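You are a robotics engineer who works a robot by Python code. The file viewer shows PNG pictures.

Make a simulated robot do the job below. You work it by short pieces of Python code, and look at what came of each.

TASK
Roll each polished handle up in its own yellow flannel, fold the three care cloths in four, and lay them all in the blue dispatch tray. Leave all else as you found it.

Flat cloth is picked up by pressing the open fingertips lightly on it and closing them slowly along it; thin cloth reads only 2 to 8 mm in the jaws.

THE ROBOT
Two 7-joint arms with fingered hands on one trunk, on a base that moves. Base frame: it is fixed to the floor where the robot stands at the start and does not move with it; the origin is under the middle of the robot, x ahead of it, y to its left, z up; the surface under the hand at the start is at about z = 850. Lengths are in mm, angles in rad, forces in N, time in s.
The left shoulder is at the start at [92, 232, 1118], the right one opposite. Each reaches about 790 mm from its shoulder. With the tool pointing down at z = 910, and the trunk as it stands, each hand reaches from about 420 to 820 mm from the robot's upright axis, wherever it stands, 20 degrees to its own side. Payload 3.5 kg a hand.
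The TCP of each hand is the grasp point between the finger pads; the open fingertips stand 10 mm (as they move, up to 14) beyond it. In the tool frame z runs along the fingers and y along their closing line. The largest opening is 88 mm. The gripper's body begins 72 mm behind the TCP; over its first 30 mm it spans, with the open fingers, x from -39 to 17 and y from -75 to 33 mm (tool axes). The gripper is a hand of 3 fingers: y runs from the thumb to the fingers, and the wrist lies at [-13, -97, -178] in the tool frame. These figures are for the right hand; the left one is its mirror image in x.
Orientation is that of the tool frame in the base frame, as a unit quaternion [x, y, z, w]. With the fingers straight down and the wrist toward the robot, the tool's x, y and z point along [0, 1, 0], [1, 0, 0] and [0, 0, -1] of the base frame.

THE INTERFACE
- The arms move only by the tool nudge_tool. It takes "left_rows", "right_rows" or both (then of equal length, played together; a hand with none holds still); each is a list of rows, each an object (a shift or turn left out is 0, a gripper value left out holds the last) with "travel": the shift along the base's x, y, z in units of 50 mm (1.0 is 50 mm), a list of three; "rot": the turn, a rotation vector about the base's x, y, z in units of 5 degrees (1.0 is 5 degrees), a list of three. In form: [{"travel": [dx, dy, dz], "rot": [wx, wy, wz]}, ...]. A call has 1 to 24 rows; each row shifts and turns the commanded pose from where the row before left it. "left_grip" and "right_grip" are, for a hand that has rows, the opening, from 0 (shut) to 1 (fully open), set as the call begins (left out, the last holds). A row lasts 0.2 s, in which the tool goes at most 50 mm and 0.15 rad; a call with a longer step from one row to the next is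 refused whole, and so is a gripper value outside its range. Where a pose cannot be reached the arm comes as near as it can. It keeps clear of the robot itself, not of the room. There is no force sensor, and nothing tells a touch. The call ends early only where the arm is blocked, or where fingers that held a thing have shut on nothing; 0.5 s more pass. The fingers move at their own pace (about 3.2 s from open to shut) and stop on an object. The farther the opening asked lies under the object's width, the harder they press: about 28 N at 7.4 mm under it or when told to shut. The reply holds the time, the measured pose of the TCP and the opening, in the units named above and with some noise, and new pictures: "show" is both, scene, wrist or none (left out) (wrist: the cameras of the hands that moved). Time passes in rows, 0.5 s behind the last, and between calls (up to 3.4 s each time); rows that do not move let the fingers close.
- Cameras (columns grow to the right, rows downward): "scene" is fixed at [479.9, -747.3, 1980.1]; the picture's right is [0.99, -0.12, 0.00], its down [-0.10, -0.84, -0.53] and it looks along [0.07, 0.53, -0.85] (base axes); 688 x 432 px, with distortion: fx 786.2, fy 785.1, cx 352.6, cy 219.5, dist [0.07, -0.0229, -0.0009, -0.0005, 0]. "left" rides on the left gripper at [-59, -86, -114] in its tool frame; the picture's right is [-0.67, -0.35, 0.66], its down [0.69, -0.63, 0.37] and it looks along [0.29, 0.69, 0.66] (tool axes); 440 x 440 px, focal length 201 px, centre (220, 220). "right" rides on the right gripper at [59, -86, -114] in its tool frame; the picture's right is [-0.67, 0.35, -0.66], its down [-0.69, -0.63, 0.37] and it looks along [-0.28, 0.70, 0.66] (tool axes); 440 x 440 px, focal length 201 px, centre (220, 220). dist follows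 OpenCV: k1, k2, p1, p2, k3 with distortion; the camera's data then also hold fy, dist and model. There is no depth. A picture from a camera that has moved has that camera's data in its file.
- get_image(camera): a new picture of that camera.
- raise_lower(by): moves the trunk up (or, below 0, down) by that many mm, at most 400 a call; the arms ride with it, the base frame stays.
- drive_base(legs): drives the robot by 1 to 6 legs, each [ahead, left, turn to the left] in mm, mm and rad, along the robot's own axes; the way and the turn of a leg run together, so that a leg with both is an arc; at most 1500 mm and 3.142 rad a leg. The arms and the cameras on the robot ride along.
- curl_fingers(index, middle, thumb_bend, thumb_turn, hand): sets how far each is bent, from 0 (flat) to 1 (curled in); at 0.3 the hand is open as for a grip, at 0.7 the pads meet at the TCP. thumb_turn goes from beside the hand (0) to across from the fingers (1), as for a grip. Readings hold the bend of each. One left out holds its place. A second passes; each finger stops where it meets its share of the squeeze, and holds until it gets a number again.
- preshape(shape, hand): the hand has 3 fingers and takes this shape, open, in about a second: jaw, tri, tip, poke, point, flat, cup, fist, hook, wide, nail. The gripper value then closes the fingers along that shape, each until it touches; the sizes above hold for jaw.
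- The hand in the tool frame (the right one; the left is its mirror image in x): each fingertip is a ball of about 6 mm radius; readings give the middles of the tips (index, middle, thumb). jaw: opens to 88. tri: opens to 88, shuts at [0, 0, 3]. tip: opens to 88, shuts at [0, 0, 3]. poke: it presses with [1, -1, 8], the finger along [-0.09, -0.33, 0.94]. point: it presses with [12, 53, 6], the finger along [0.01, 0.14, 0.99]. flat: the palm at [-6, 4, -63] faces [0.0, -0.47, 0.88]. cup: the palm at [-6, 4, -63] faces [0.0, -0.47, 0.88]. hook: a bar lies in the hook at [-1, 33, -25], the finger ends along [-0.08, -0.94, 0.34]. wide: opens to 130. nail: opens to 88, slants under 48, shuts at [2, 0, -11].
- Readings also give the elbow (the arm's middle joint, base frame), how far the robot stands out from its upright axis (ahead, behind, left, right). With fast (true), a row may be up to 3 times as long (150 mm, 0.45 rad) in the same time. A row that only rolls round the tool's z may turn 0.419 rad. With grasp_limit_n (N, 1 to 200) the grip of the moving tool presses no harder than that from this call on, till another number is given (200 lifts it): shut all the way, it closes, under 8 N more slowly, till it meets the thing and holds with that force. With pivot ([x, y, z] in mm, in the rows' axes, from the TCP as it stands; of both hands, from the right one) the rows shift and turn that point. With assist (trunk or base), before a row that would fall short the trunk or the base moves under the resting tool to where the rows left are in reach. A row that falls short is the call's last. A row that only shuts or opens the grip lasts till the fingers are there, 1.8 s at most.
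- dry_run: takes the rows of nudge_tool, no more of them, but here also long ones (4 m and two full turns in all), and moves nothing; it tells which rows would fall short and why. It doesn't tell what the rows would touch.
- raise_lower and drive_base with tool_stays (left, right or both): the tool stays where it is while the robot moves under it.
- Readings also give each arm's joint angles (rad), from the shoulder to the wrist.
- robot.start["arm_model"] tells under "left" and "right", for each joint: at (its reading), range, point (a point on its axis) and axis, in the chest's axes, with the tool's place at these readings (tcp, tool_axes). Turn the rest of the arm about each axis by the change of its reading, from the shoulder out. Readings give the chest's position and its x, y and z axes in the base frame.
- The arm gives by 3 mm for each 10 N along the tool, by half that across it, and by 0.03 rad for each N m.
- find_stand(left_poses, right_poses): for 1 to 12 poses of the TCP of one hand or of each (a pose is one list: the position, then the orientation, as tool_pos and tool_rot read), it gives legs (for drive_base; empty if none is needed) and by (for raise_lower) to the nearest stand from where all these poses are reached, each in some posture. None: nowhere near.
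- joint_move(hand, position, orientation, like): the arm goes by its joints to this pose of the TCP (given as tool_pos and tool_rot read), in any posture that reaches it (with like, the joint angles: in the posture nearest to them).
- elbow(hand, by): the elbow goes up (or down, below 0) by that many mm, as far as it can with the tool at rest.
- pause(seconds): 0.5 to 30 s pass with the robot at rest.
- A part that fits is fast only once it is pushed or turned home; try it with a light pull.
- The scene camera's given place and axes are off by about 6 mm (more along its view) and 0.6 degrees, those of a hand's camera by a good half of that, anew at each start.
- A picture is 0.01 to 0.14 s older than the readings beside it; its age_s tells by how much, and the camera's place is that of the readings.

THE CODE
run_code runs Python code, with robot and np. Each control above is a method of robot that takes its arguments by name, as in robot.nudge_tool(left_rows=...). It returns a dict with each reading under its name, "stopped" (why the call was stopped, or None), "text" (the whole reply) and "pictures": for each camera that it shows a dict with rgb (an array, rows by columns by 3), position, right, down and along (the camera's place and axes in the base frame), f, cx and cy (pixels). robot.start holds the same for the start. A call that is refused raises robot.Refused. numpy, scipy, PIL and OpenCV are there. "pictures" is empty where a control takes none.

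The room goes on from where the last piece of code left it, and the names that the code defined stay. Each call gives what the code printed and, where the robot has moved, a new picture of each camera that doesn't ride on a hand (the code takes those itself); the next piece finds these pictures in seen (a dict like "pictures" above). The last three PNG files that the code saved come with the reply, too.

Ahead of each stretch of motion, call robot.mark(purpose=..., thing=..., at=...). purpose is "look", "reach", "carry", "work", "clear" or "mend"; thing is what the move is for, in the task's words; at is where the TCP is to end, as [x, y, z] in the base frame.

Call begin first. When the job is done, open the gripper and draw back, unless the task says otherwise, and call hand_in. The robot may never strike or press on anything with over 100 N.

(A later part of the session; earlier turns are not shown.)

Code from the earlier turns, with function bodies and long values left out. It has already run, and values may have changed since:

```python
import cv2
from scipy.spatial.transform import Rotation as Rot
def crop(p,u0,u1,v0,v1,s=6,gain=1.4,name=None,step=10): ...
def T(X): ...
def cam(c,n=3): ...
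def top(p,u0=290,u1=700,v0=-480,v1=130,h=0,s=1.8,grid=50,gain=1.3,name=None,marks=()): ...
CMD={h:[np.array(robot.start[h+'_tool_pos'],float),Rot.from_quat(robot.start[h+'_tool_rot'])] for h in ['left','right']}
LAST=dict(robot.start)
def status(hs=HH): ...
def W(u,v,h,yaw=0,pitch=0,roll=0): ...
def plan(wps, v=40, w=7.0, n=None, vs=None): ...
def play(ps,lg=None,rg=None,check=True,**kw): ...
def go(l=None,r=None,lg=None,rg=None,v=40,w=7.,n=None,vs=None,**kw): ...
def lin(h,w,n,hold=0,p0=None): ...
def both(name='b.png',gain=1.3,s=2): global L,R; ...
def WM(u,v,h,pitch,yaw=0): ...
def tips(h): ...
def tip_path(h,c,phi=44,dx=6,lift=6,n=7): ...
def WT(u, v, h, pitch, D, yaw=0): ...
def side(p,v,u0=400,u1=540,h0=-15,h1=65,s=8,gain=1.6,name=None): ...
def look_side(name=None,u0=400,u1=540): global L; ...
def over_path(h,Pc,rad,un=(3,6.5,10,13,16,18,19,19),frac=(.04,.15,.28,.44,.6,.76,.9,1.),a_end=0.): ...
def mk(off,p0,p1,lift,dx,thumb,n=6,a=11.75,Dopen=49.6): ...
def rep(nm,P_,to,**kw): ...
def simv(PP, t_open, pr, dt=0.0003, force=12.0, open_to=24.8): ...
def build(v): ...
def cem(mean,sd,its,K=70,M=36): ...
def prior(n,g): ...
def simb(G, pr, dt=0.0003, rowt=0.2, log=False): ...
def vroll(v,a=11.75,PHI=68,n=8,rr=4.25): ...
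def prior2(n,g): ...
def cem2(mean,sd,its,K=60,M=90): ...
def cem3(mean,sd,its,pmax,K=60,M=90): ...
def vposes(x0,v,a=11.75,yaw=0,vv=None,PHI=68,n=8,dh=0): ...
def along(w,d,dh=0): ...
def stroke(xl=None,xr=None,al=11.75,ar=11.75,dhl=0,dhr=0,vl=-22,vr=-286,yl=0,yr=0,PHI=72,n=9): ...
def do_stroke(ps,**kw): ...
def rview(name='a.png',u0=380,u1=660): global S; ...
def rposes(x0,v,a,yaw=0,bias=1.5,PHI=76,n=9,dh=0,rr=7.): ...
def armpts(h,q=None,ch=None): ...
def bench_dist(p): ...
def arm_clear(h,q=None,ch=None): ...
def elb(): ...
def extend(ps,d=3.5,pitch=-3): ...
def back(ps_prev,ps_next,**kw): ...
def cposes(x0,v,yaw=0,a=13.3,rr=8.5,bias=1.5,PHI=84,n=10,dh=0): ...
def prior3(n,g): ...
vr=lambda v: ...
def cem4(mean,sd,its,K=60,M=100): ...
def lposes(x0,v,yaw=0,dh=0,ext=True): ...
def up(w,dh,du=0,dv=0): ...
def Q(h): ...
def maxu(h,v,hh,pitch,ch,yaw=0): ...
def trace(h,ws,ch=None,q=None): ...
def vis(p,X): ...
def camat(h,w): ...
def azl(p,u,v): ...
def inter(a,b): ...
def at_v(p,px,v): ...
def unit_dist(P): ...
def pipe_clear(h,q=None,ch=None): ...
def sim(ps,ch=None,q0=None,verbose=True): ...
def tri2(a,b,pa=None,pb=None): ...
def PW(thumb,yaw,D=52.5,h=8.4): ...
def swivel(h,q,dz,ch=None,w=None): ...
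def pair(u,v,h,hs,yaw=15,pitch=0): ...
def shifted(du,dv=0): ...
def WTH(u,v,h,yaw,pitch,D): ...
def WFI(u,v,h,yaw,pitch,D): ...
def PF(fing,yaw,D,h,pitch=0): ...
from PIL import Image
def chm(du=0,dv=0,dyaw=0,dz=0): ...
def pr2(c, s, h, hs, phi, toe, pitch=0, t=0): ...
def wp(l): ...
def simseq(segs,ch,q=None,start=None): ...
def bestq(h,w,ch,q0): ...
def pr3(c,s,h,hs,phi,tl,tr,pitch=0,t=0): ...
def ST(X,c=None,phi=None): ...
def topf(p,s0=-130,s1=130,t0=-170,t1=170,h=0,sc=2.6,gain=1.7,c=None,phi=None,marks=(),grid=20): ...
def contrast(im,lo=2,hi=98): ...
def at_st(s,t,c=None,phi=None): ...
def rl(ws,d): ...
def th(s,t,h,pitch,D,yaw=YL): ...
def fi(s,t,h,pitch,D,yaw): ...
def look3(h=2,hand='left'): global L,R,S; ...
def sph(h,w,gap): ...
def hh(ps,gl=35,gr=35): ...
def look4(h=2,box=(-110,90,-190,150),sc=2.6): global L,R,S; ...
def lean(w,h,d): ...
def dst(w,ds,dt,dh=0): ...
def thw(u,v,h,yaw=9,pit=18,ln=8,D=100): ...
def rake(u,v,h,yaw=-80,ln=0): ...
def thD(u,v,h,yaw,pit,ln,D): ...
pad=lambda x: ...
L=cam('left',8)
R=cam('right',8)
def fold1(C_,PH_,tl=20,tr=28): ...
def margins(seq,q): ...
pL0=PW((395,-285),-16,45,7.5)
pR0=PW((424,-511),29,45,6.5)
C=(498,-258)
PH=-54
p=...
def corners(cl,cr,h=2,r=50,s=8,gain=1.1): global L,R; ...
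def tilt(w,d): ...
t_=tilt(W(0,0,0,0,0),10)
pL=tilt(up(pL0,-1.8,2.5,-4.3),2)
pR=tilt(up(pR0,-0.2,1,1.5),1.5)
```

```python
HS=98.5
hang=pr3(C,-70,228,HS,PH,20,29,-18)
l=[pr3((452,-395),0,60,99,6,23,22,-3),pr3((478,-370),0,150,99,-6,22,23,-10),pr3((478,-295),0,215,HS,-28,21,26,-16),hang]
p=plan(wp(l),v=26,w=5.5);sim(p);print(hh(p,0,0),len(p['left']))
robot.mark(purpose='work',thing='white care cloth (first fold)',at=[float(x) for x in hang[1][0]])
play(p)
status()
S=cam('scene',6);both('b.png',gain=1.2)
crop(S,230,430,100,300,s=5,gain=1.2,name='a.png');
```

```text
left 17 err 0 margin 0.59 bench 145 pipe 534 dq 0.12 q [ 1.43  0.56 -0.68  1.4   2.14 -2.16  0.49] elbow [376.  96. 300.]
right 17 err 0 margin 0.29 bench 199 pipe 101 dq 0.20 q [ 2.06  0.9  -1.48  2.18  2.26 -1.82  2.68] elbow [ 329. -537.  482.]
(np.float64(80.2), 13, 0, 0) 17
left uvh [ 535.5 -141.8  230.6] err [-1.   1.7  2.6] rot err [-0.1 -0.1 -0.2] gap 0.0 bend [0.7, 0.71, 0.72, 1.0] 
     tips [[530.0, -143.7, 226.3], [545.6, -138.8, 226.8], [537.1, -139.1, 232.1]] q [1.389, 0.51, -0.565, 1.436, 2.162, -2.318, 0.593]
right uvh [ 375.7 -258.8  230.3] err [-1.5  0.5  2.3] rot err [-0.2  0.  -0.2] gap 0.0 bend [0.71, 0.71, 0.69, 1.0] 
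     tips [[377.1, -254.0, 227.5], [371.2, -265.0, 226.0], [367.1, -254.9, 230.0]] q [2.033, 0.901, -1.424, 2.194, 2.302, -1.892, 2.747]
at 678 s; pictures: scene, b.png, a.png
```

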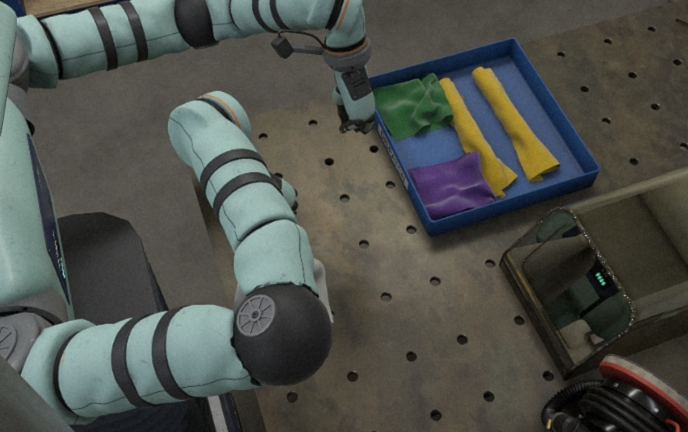

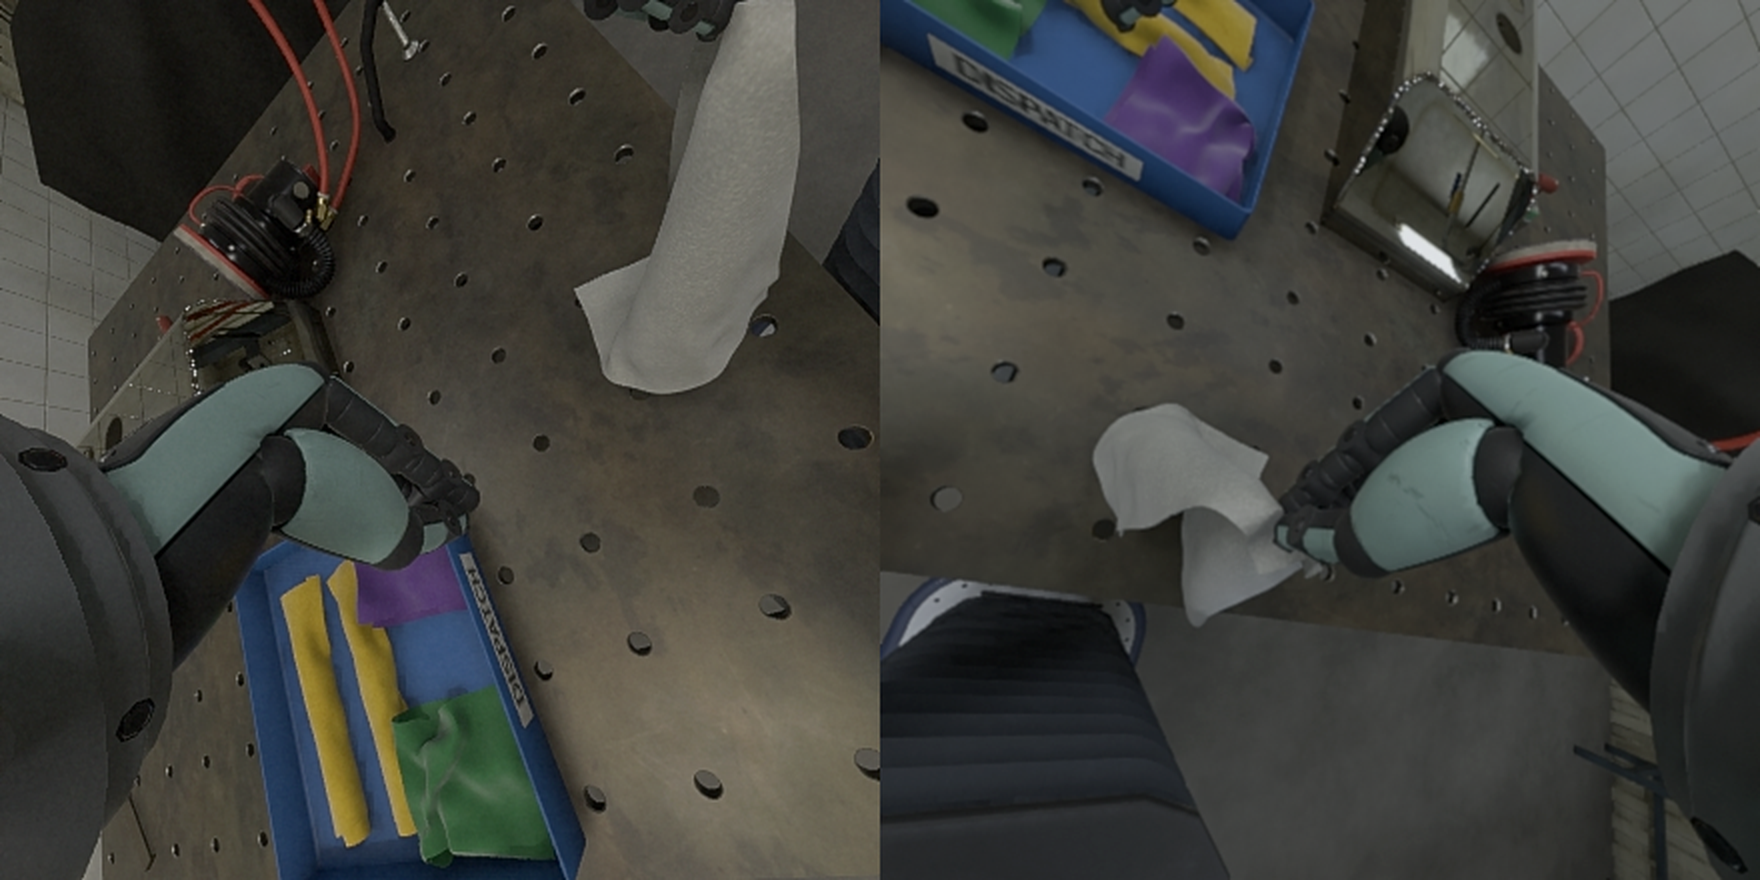

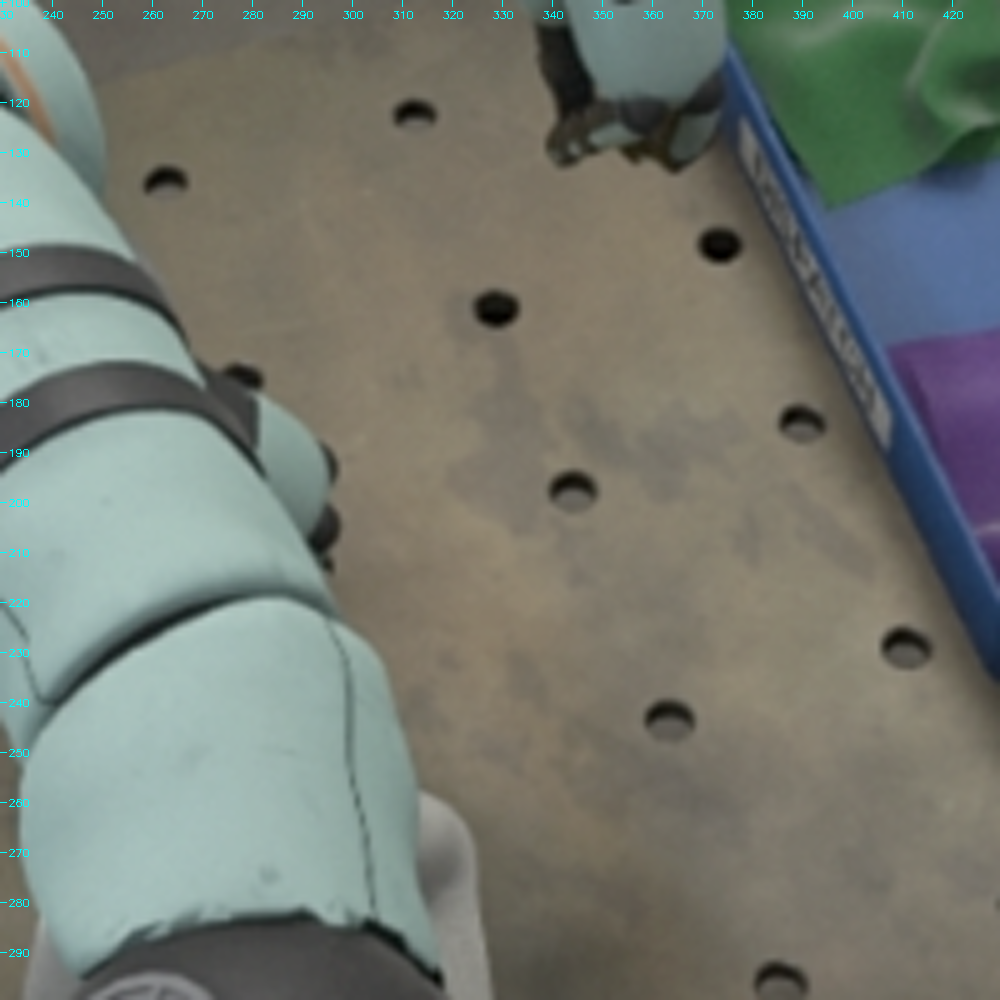

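```python
L=cam('left',10);R=cam('right',10)
a=crop(L,270,420,0,210,s=5,gain=1.5);b=crop(R,90,240,180,330,s=7,gain=1.5)
H=max(a.shape[0],b.shape[0]);pad=lambda x:np.pad(x,((0,H-x.shape[0]),(0,0),(0,0)))
Image.fromarray(np.hstack([pad(a),pad(b)])).save('b2.png')
print(tri2((288,144),(194,227.5)),tri2((376,160),(120,265.5)),tri2((384,146),(120,265.5)),tri2((336,110),(160,313)))
```

```text
(array([ 449.5, -328.3,    6.1]), 0.1) (array([ 353.8, -226.2,  -14.2]), 0.6) (array([ 354.9, -220.3,   44.4]), 0.6) (array([ 327.6, -316.2,   12.4]), 35.9)
at 679 s; pictures: b2.png
```

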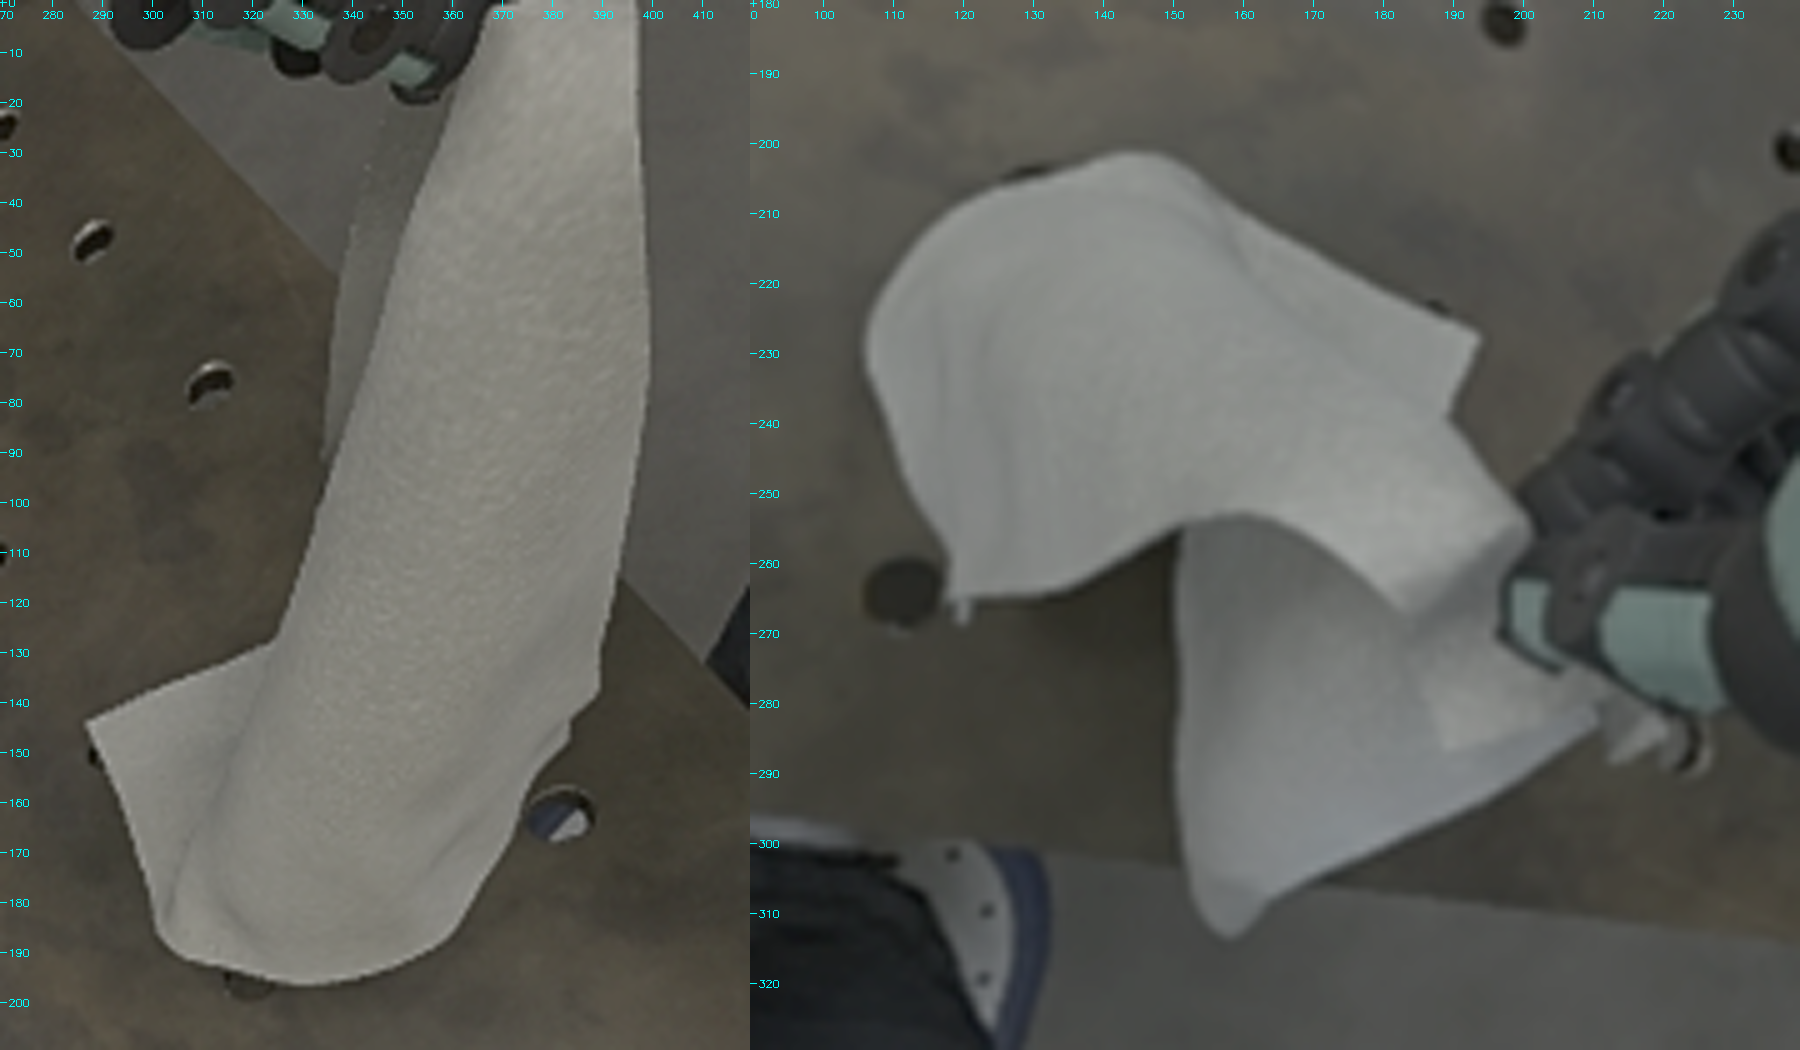

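```python
rr=[W(440,-268,205,-12,-12),W(462,-365,150,4,-8),W(464,-450,72,16,-4),W(462,-488,28,22,0)]
ll=[W(530,-135,200,-62,-10),W(500,-140,160,-45,-4),W(465,-170,120,-28,0),W(450,-205,100,-18,0)]
p=plan({'left':ll,'right':rr},v=26);sim(p);print(hh(p,32,0))
robot.mark(purpose='mend',thing='white care cloth (lay the lost corner down)',at=[float(x) for x in rr[-1][0]])
play(p,36,None,grasp_limit_n=20)
L=cam('left',8);R=cam('right',8);S=cam('scene',6)
k=dict(u0=340,u1=700,v0=-540,v1=-200,h=4,s=1.9,grid=50,gain=1.1)
Image.fromarray(np.hstack([top(L,**k),top(R,**k),top(S,**k)])).save('c.png');both('b.png',gain=1.2)
```

```text
left 15 err 0 margin 0.40 bench 178 pipe 628 dq 0.15 q [ 1.06  0.48 -0.92  2.08  1.28 -2.12  1.82] elbow [337. 105. 178.]
right 15 err 0 margin 0.27 bench 206 pipe 99 dq 0.15 q [ 0.96  1.52 -1.26  2.13  1.03 -0.74  1.04] elbow [ 192. -719.  328.]
(np.float64(63.3), 2, 0, 0)
at 682 s; pictures: scene, c.png, b.png
```

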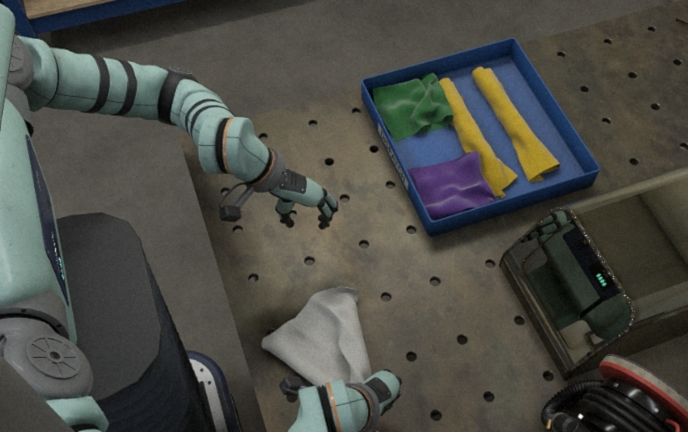

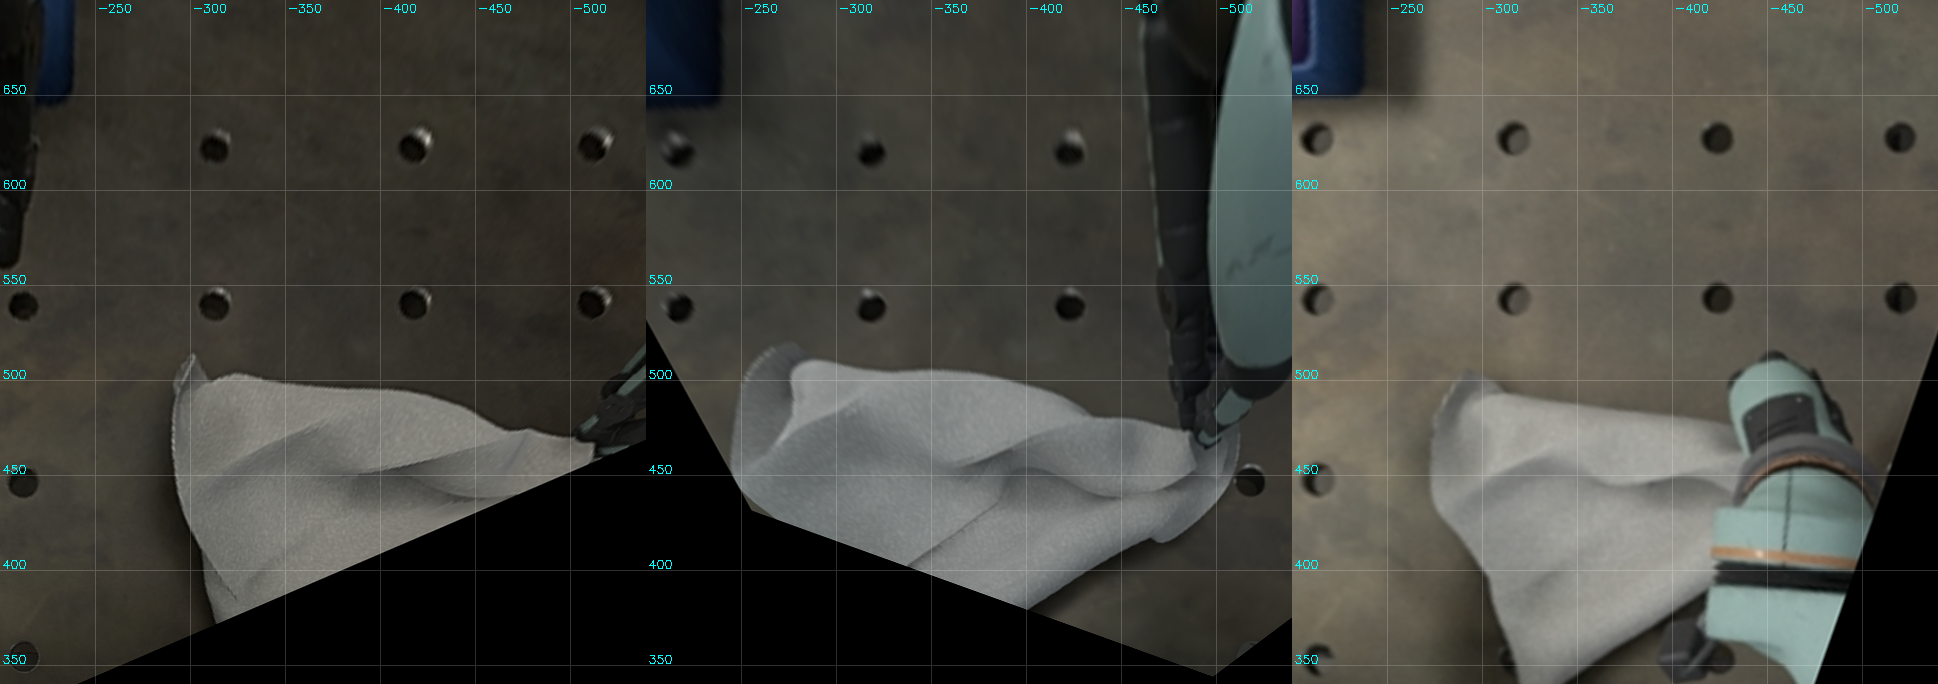

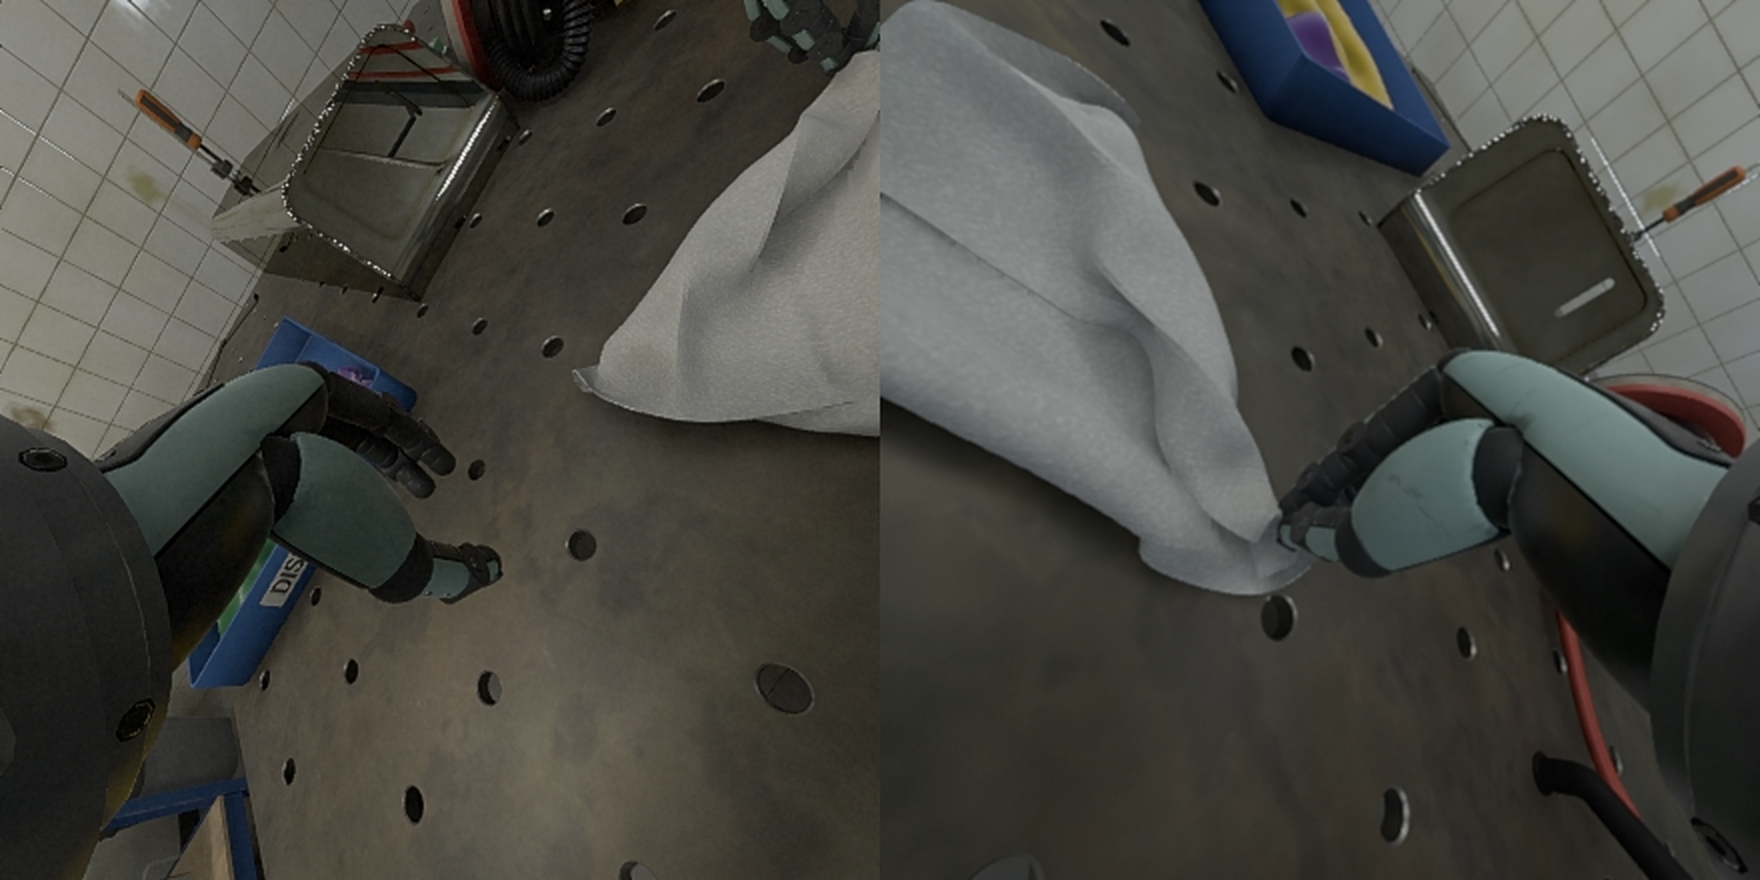

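```python
S=cam('scene',16);L=cam('left',16)
k=dict(u0=300,u1=520,v0=-470,v1=-260,h=12,s=4.2,grid=20,gain=1.0)
a=top(S,**k);b=top(L,**k)
def cst(im):
    g=im.astype(float).mean(2);m=g>np.percentile(g,65)*0.8
    lo,hi=np.percentile(g[m],[3,99]);return np.stack([np.clip((g-lo)/(hi-lo)*200+40,0,255)]*3,-1).astype(np.uint8)
Image.fromarray(np.hstack([cst(a),cst(b)])).save('c.png')
crop(S,250,390,275,400,s=9,gain=1.0,name='a.png');
```

```text
at 682 s; pictures: c.png, a.png
```

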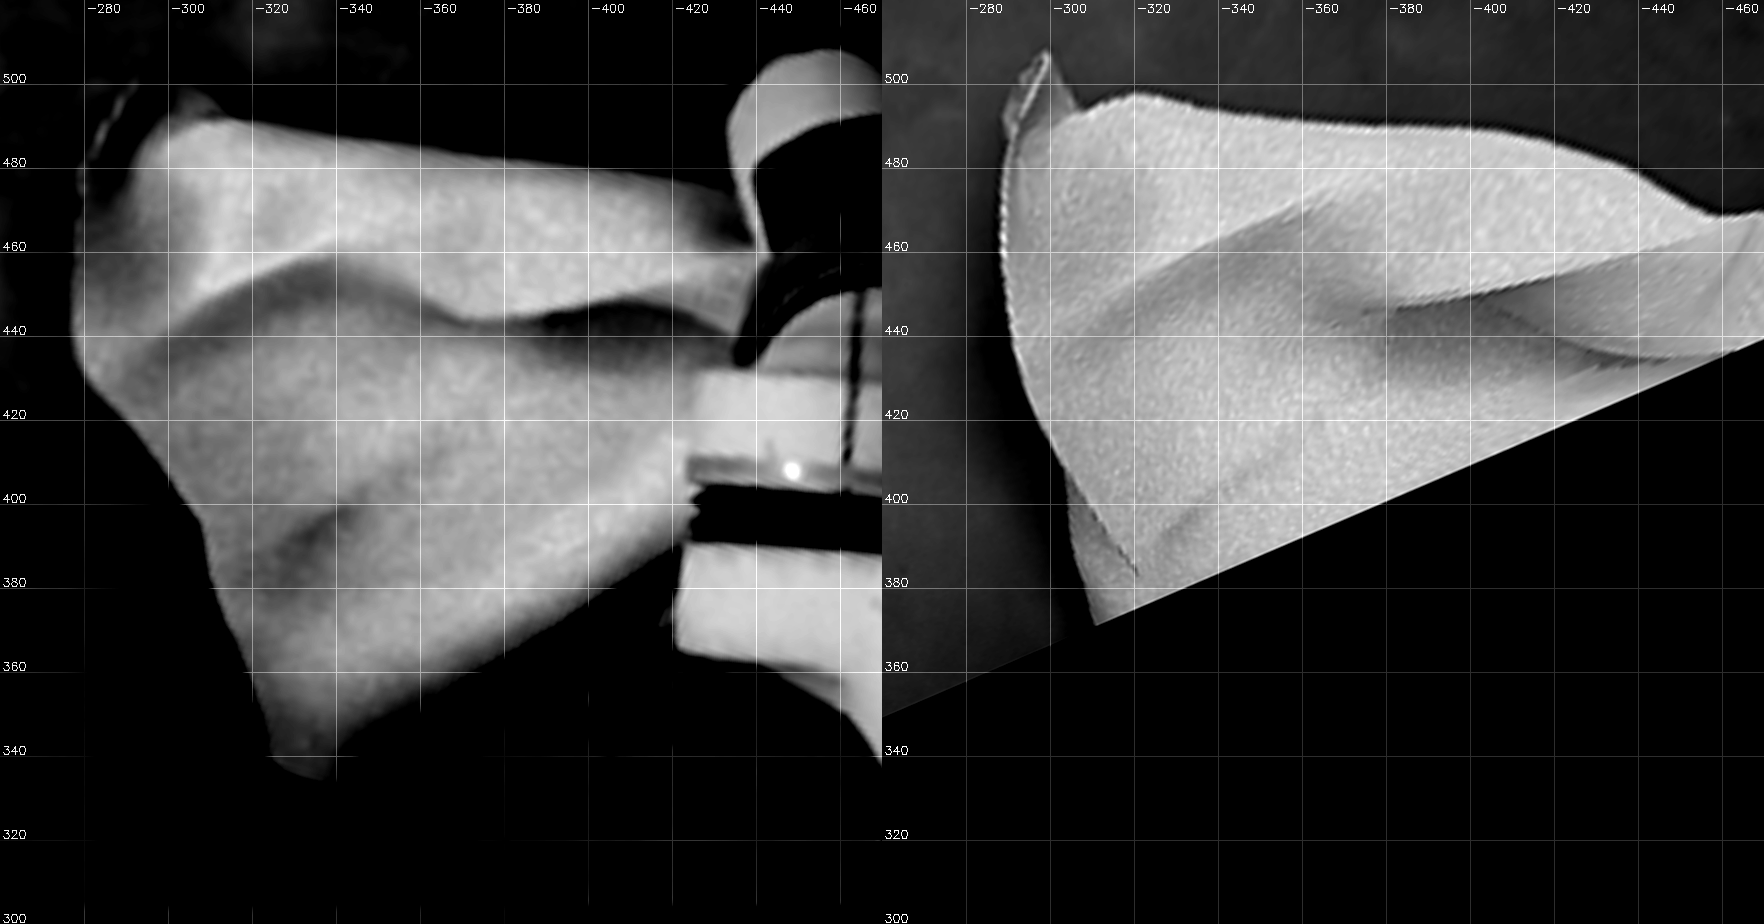

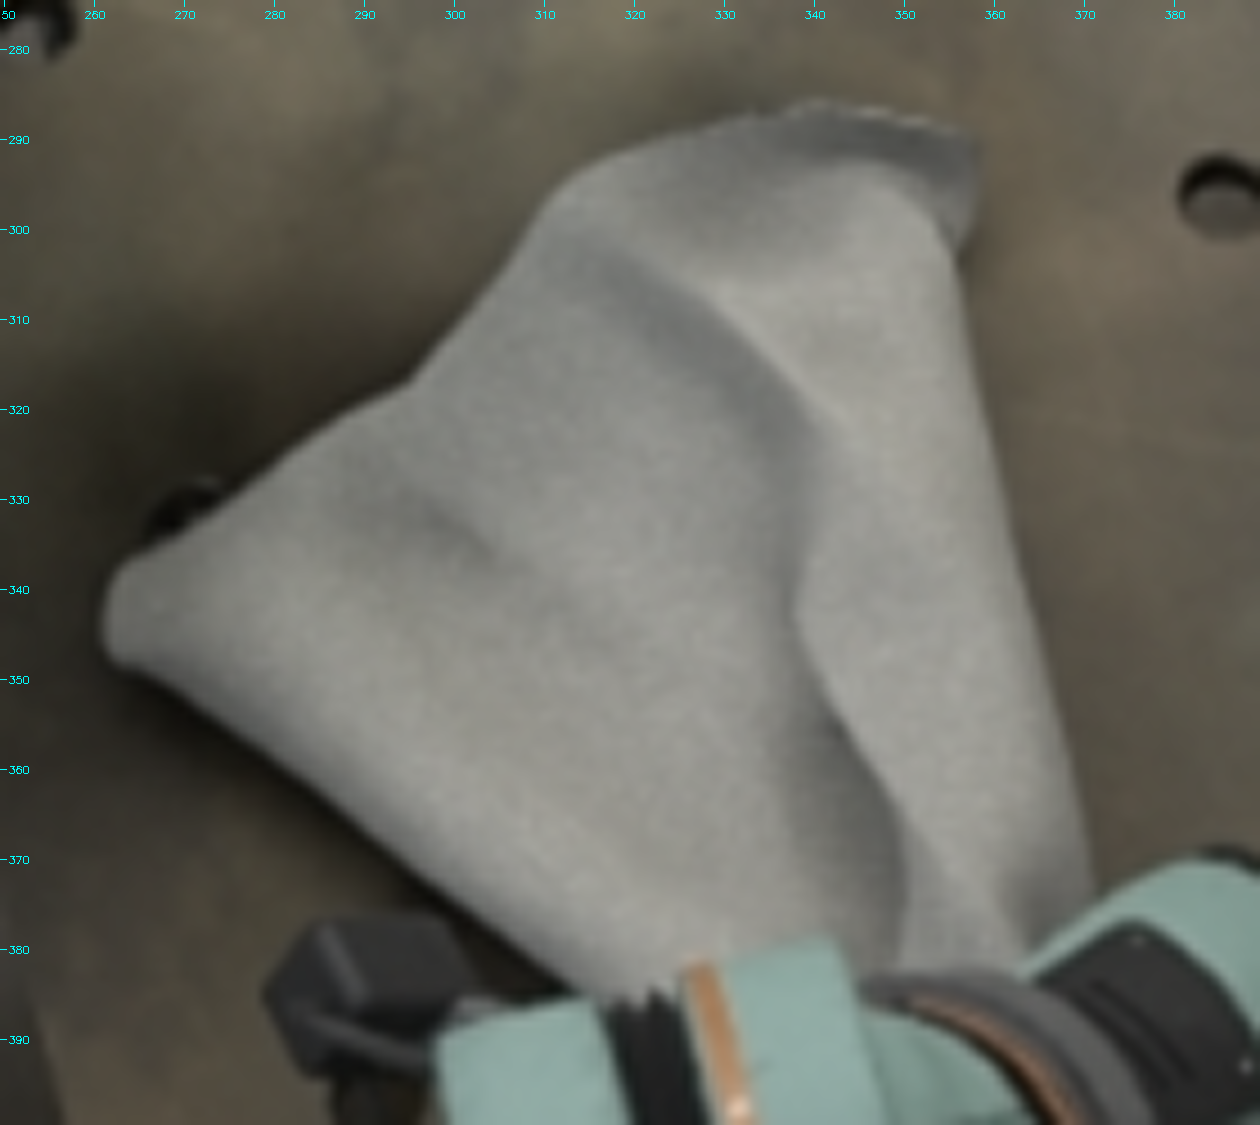

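```python
pL0=PW((398,-324.5),4,45,5)
p=plan({'left':[W(432,-275,80,-5,0),up(pL0,42)]},v=28);q=sim(p);sim({'left':lin('left',pL0,4,p0=up(pL0,42))},q0=q);print(hh({'left':[pL0],'right':[tuple(CMD['right'])]},33,0))
robot.mark(purpose='mend',thing='white care cloth (left corner again)',at=[float(x) for x in pL0[0]])
play(p,33,None)
status(['left'])
L=cam('left',14);S=cam('scene',8)
p_=np.array(LAST['left_tool_pos']);r_=Rot.from_quat(LAST['left_tool_rot']);mk=[T(p_+r_.apply(t))[:2] for t in LAST['left_fingertips']]
a=top(L,u0=350,u1=470,v0=-390,v1=-270,h=12,s=7,grid=10,gain=1.0,marks=mk)
Image.fromarray(np.hstack([a,cst(a)])).save('c.png');both('b.png',gain=1.2)
```

```text
left 6 err 0 margin 0.35 bench 132 pipe 483 dq 0.15 q [ 1.   -0.06 -1.02  1.65  1.07 -2.48  2.33] elbow [298. -46. 132.]
left 4 err 0 margin 0.36 bench 128 pipe 483 dq 0.05 q [ 0.99 -0.02 -1.12  1.59  0.96 -2.28  2.28] elbow [298. -36. 128.]
(np.float64(36.5), 0, 0, 0)
left uvh [ 419.3 -321.5   50.3] err [-1.1  1.4  3.3] rot err [0.2 0.1 0.2] gap 32.9 bend [0.55, 0.55, 0.55, 1.0] 
     tips [[441.6, -325.7, 47.4], [441.9, -310.1, 45.8], [395.7, -322.9, 47.1]] q [1.229, 0.066, -1.196, 1.688, 1.326, -2.393, 2.548]
at 684 s; pictures: scene, c.png, b.png
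```

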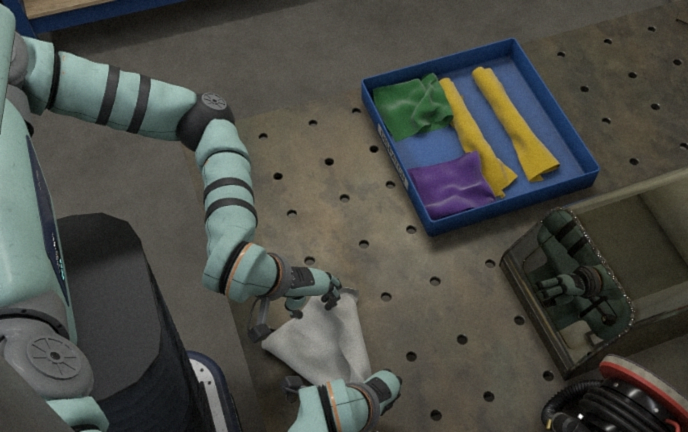

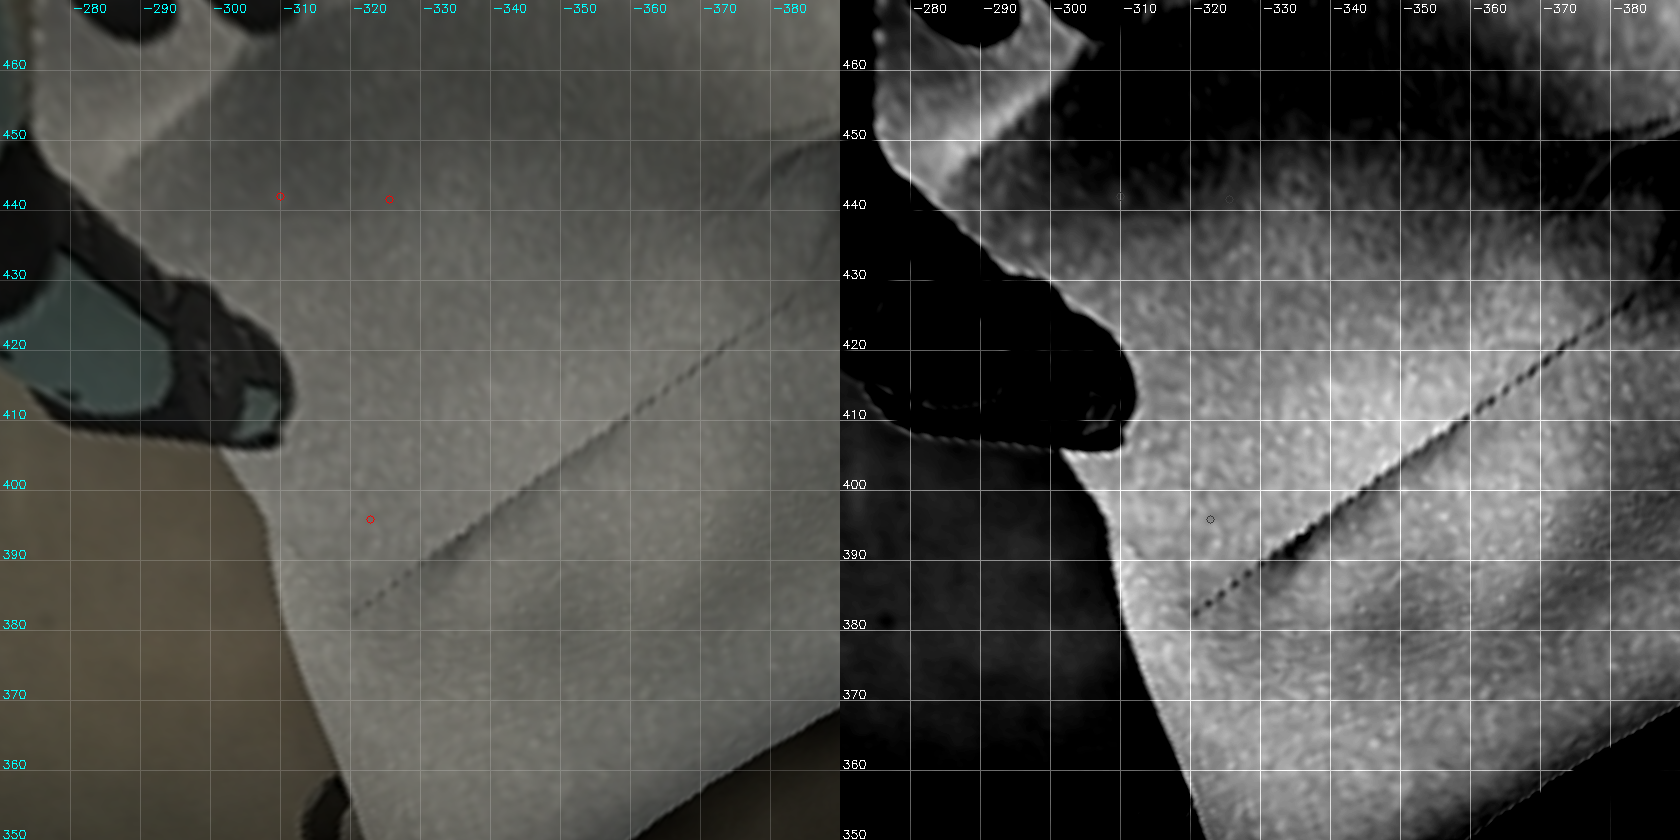

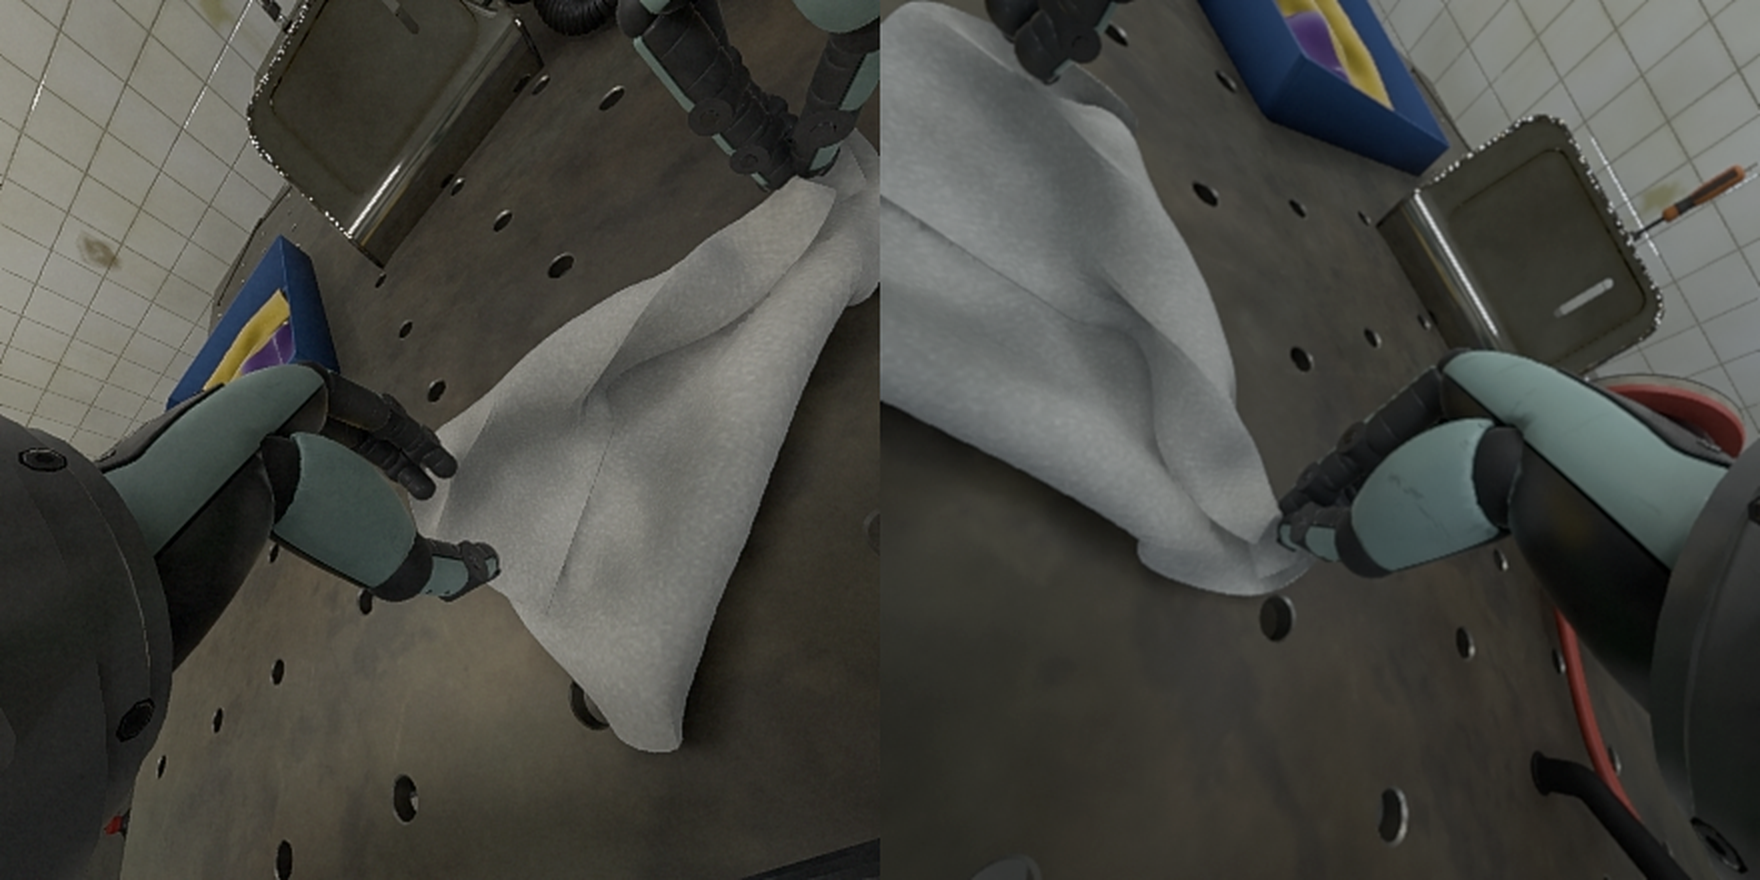

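```python
pL=PW((397,-322.5),17,44,3.6)
robot.mark(purpose='mend',thing='white care cloth (left corner again)',at=[float(x) for x in pL[0]])
go([up(pL,14),pL],lg=None,v=14)
status(['left']);both('b.png',gain=1.2)
```

```text
left uvh [ 416.6 -314.8   10.6] err [-1.4  1.2  7. ] rot err [ 0.2 -0.2 -0.1] gap 33.2 bend [0.55, 0.55, 0.55, 1.0] 
     tips [[440.5, -313.0, 7.3], [434.6, -298.9, 7.9], [395.2, -321.5, 8.4]] q [1.166, 0.005, -1.244, 1.569, 1.33, -2.482, 2.796]
at 685 s; pictures: scene, b.png
```

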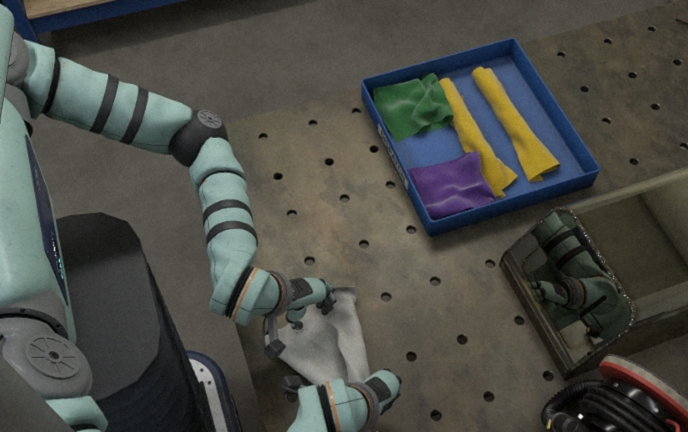

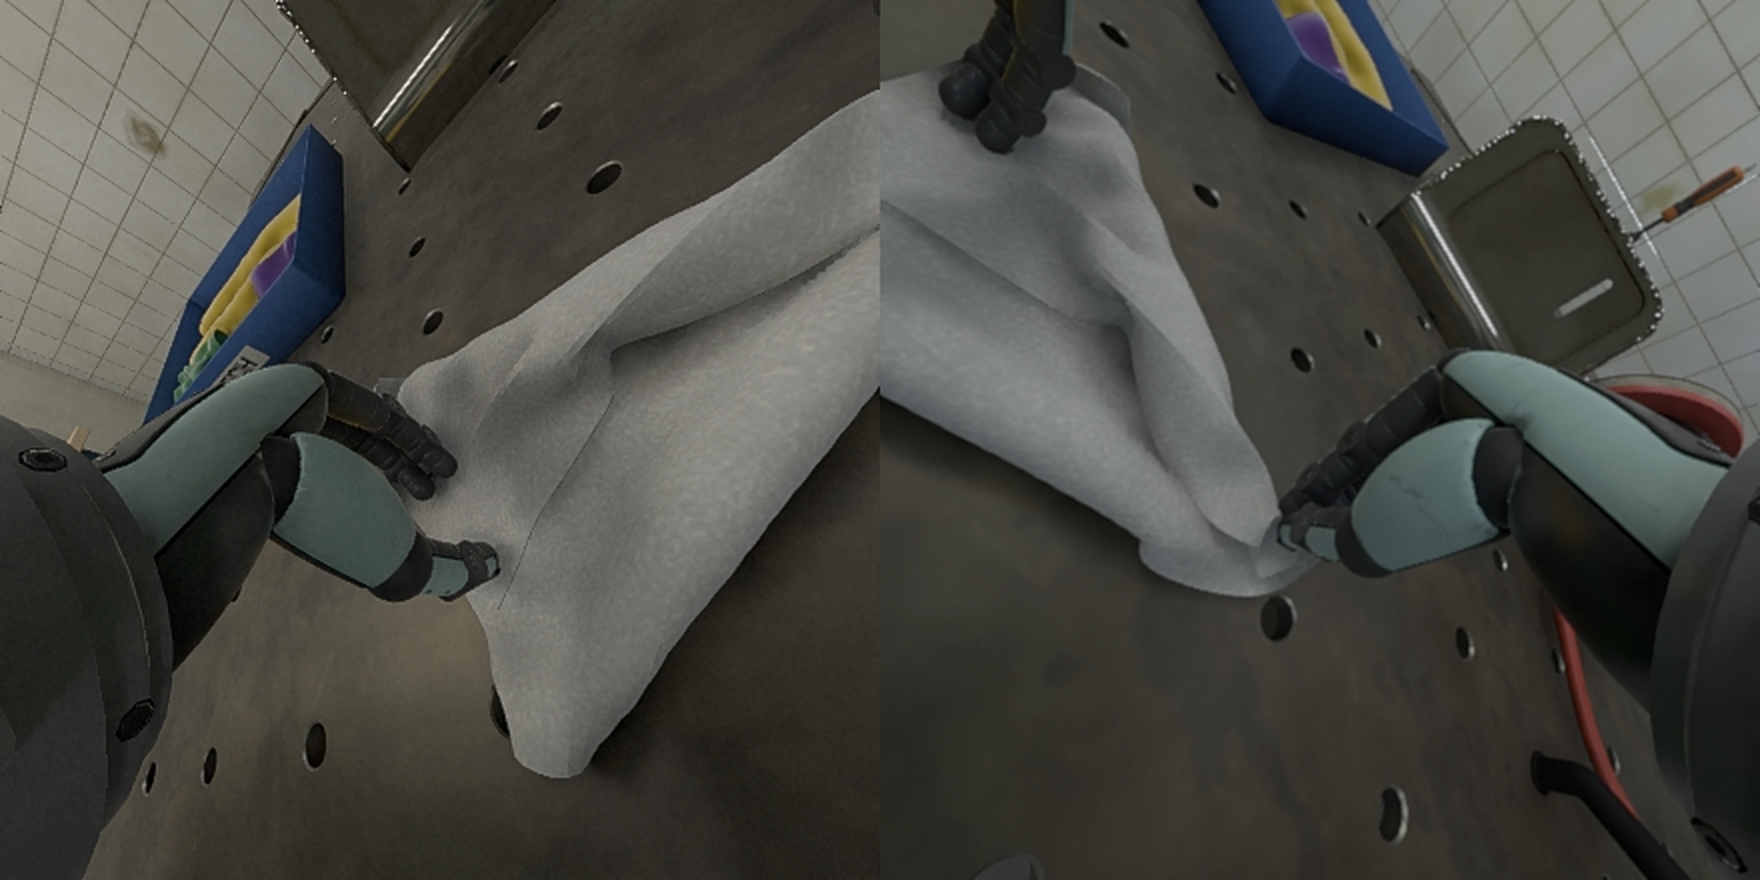

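```python
pL1=along(pL,3,0.6)
play({'left':lin('left',pL1,6,2)},0,None,grasp_limit_n=20)
status(['left'])
L1=cam('left',4)
go([W(424,-300,58,10,-3)],v=14)
status(['left']);both('b.png',gain=1.2)
Image.fromarray(cv2.resize(np.clip(255*((L1['rgb']/255.)**(1/1.2)),0,255).astype(np.uint8),(880,880),interpolation=cv2.INTER_CUBIC)).save('a.png')
```

```text
left uvh [ 418.2 -314.5   10.4] err [-2.7  0.7  6.2] rot err [ 0.   0.  -0.1] gap 0.0 bend [0.71, 0.72, 0.69, 1.0] 
     tips [[420.6, -319.1, 8.0], [415.8, -305.6, 7.9], [411.0, -316.4, 8.7]] q [1.168, 0.009, -1.243, 1.567, 1.323, -2.468, 2.784]
left uvh [ 422.7 -299.    61.2] err [-1.3  1.   3.2] rot err [ 0.1 -0.   0.1] gap 0.0 bend [0.71, 0.72, 0.69, 1.0] 
     tips [[424.3, -304.0, 57.3], [421.2, -289.9, 58.7], [415.2, -300.0, 59.9]] q [1.337, 0.155, -1.236, 1.73, 1.538, -2.405, 2.73]
at 690 s; pictures: scene, b.png, a.png
```

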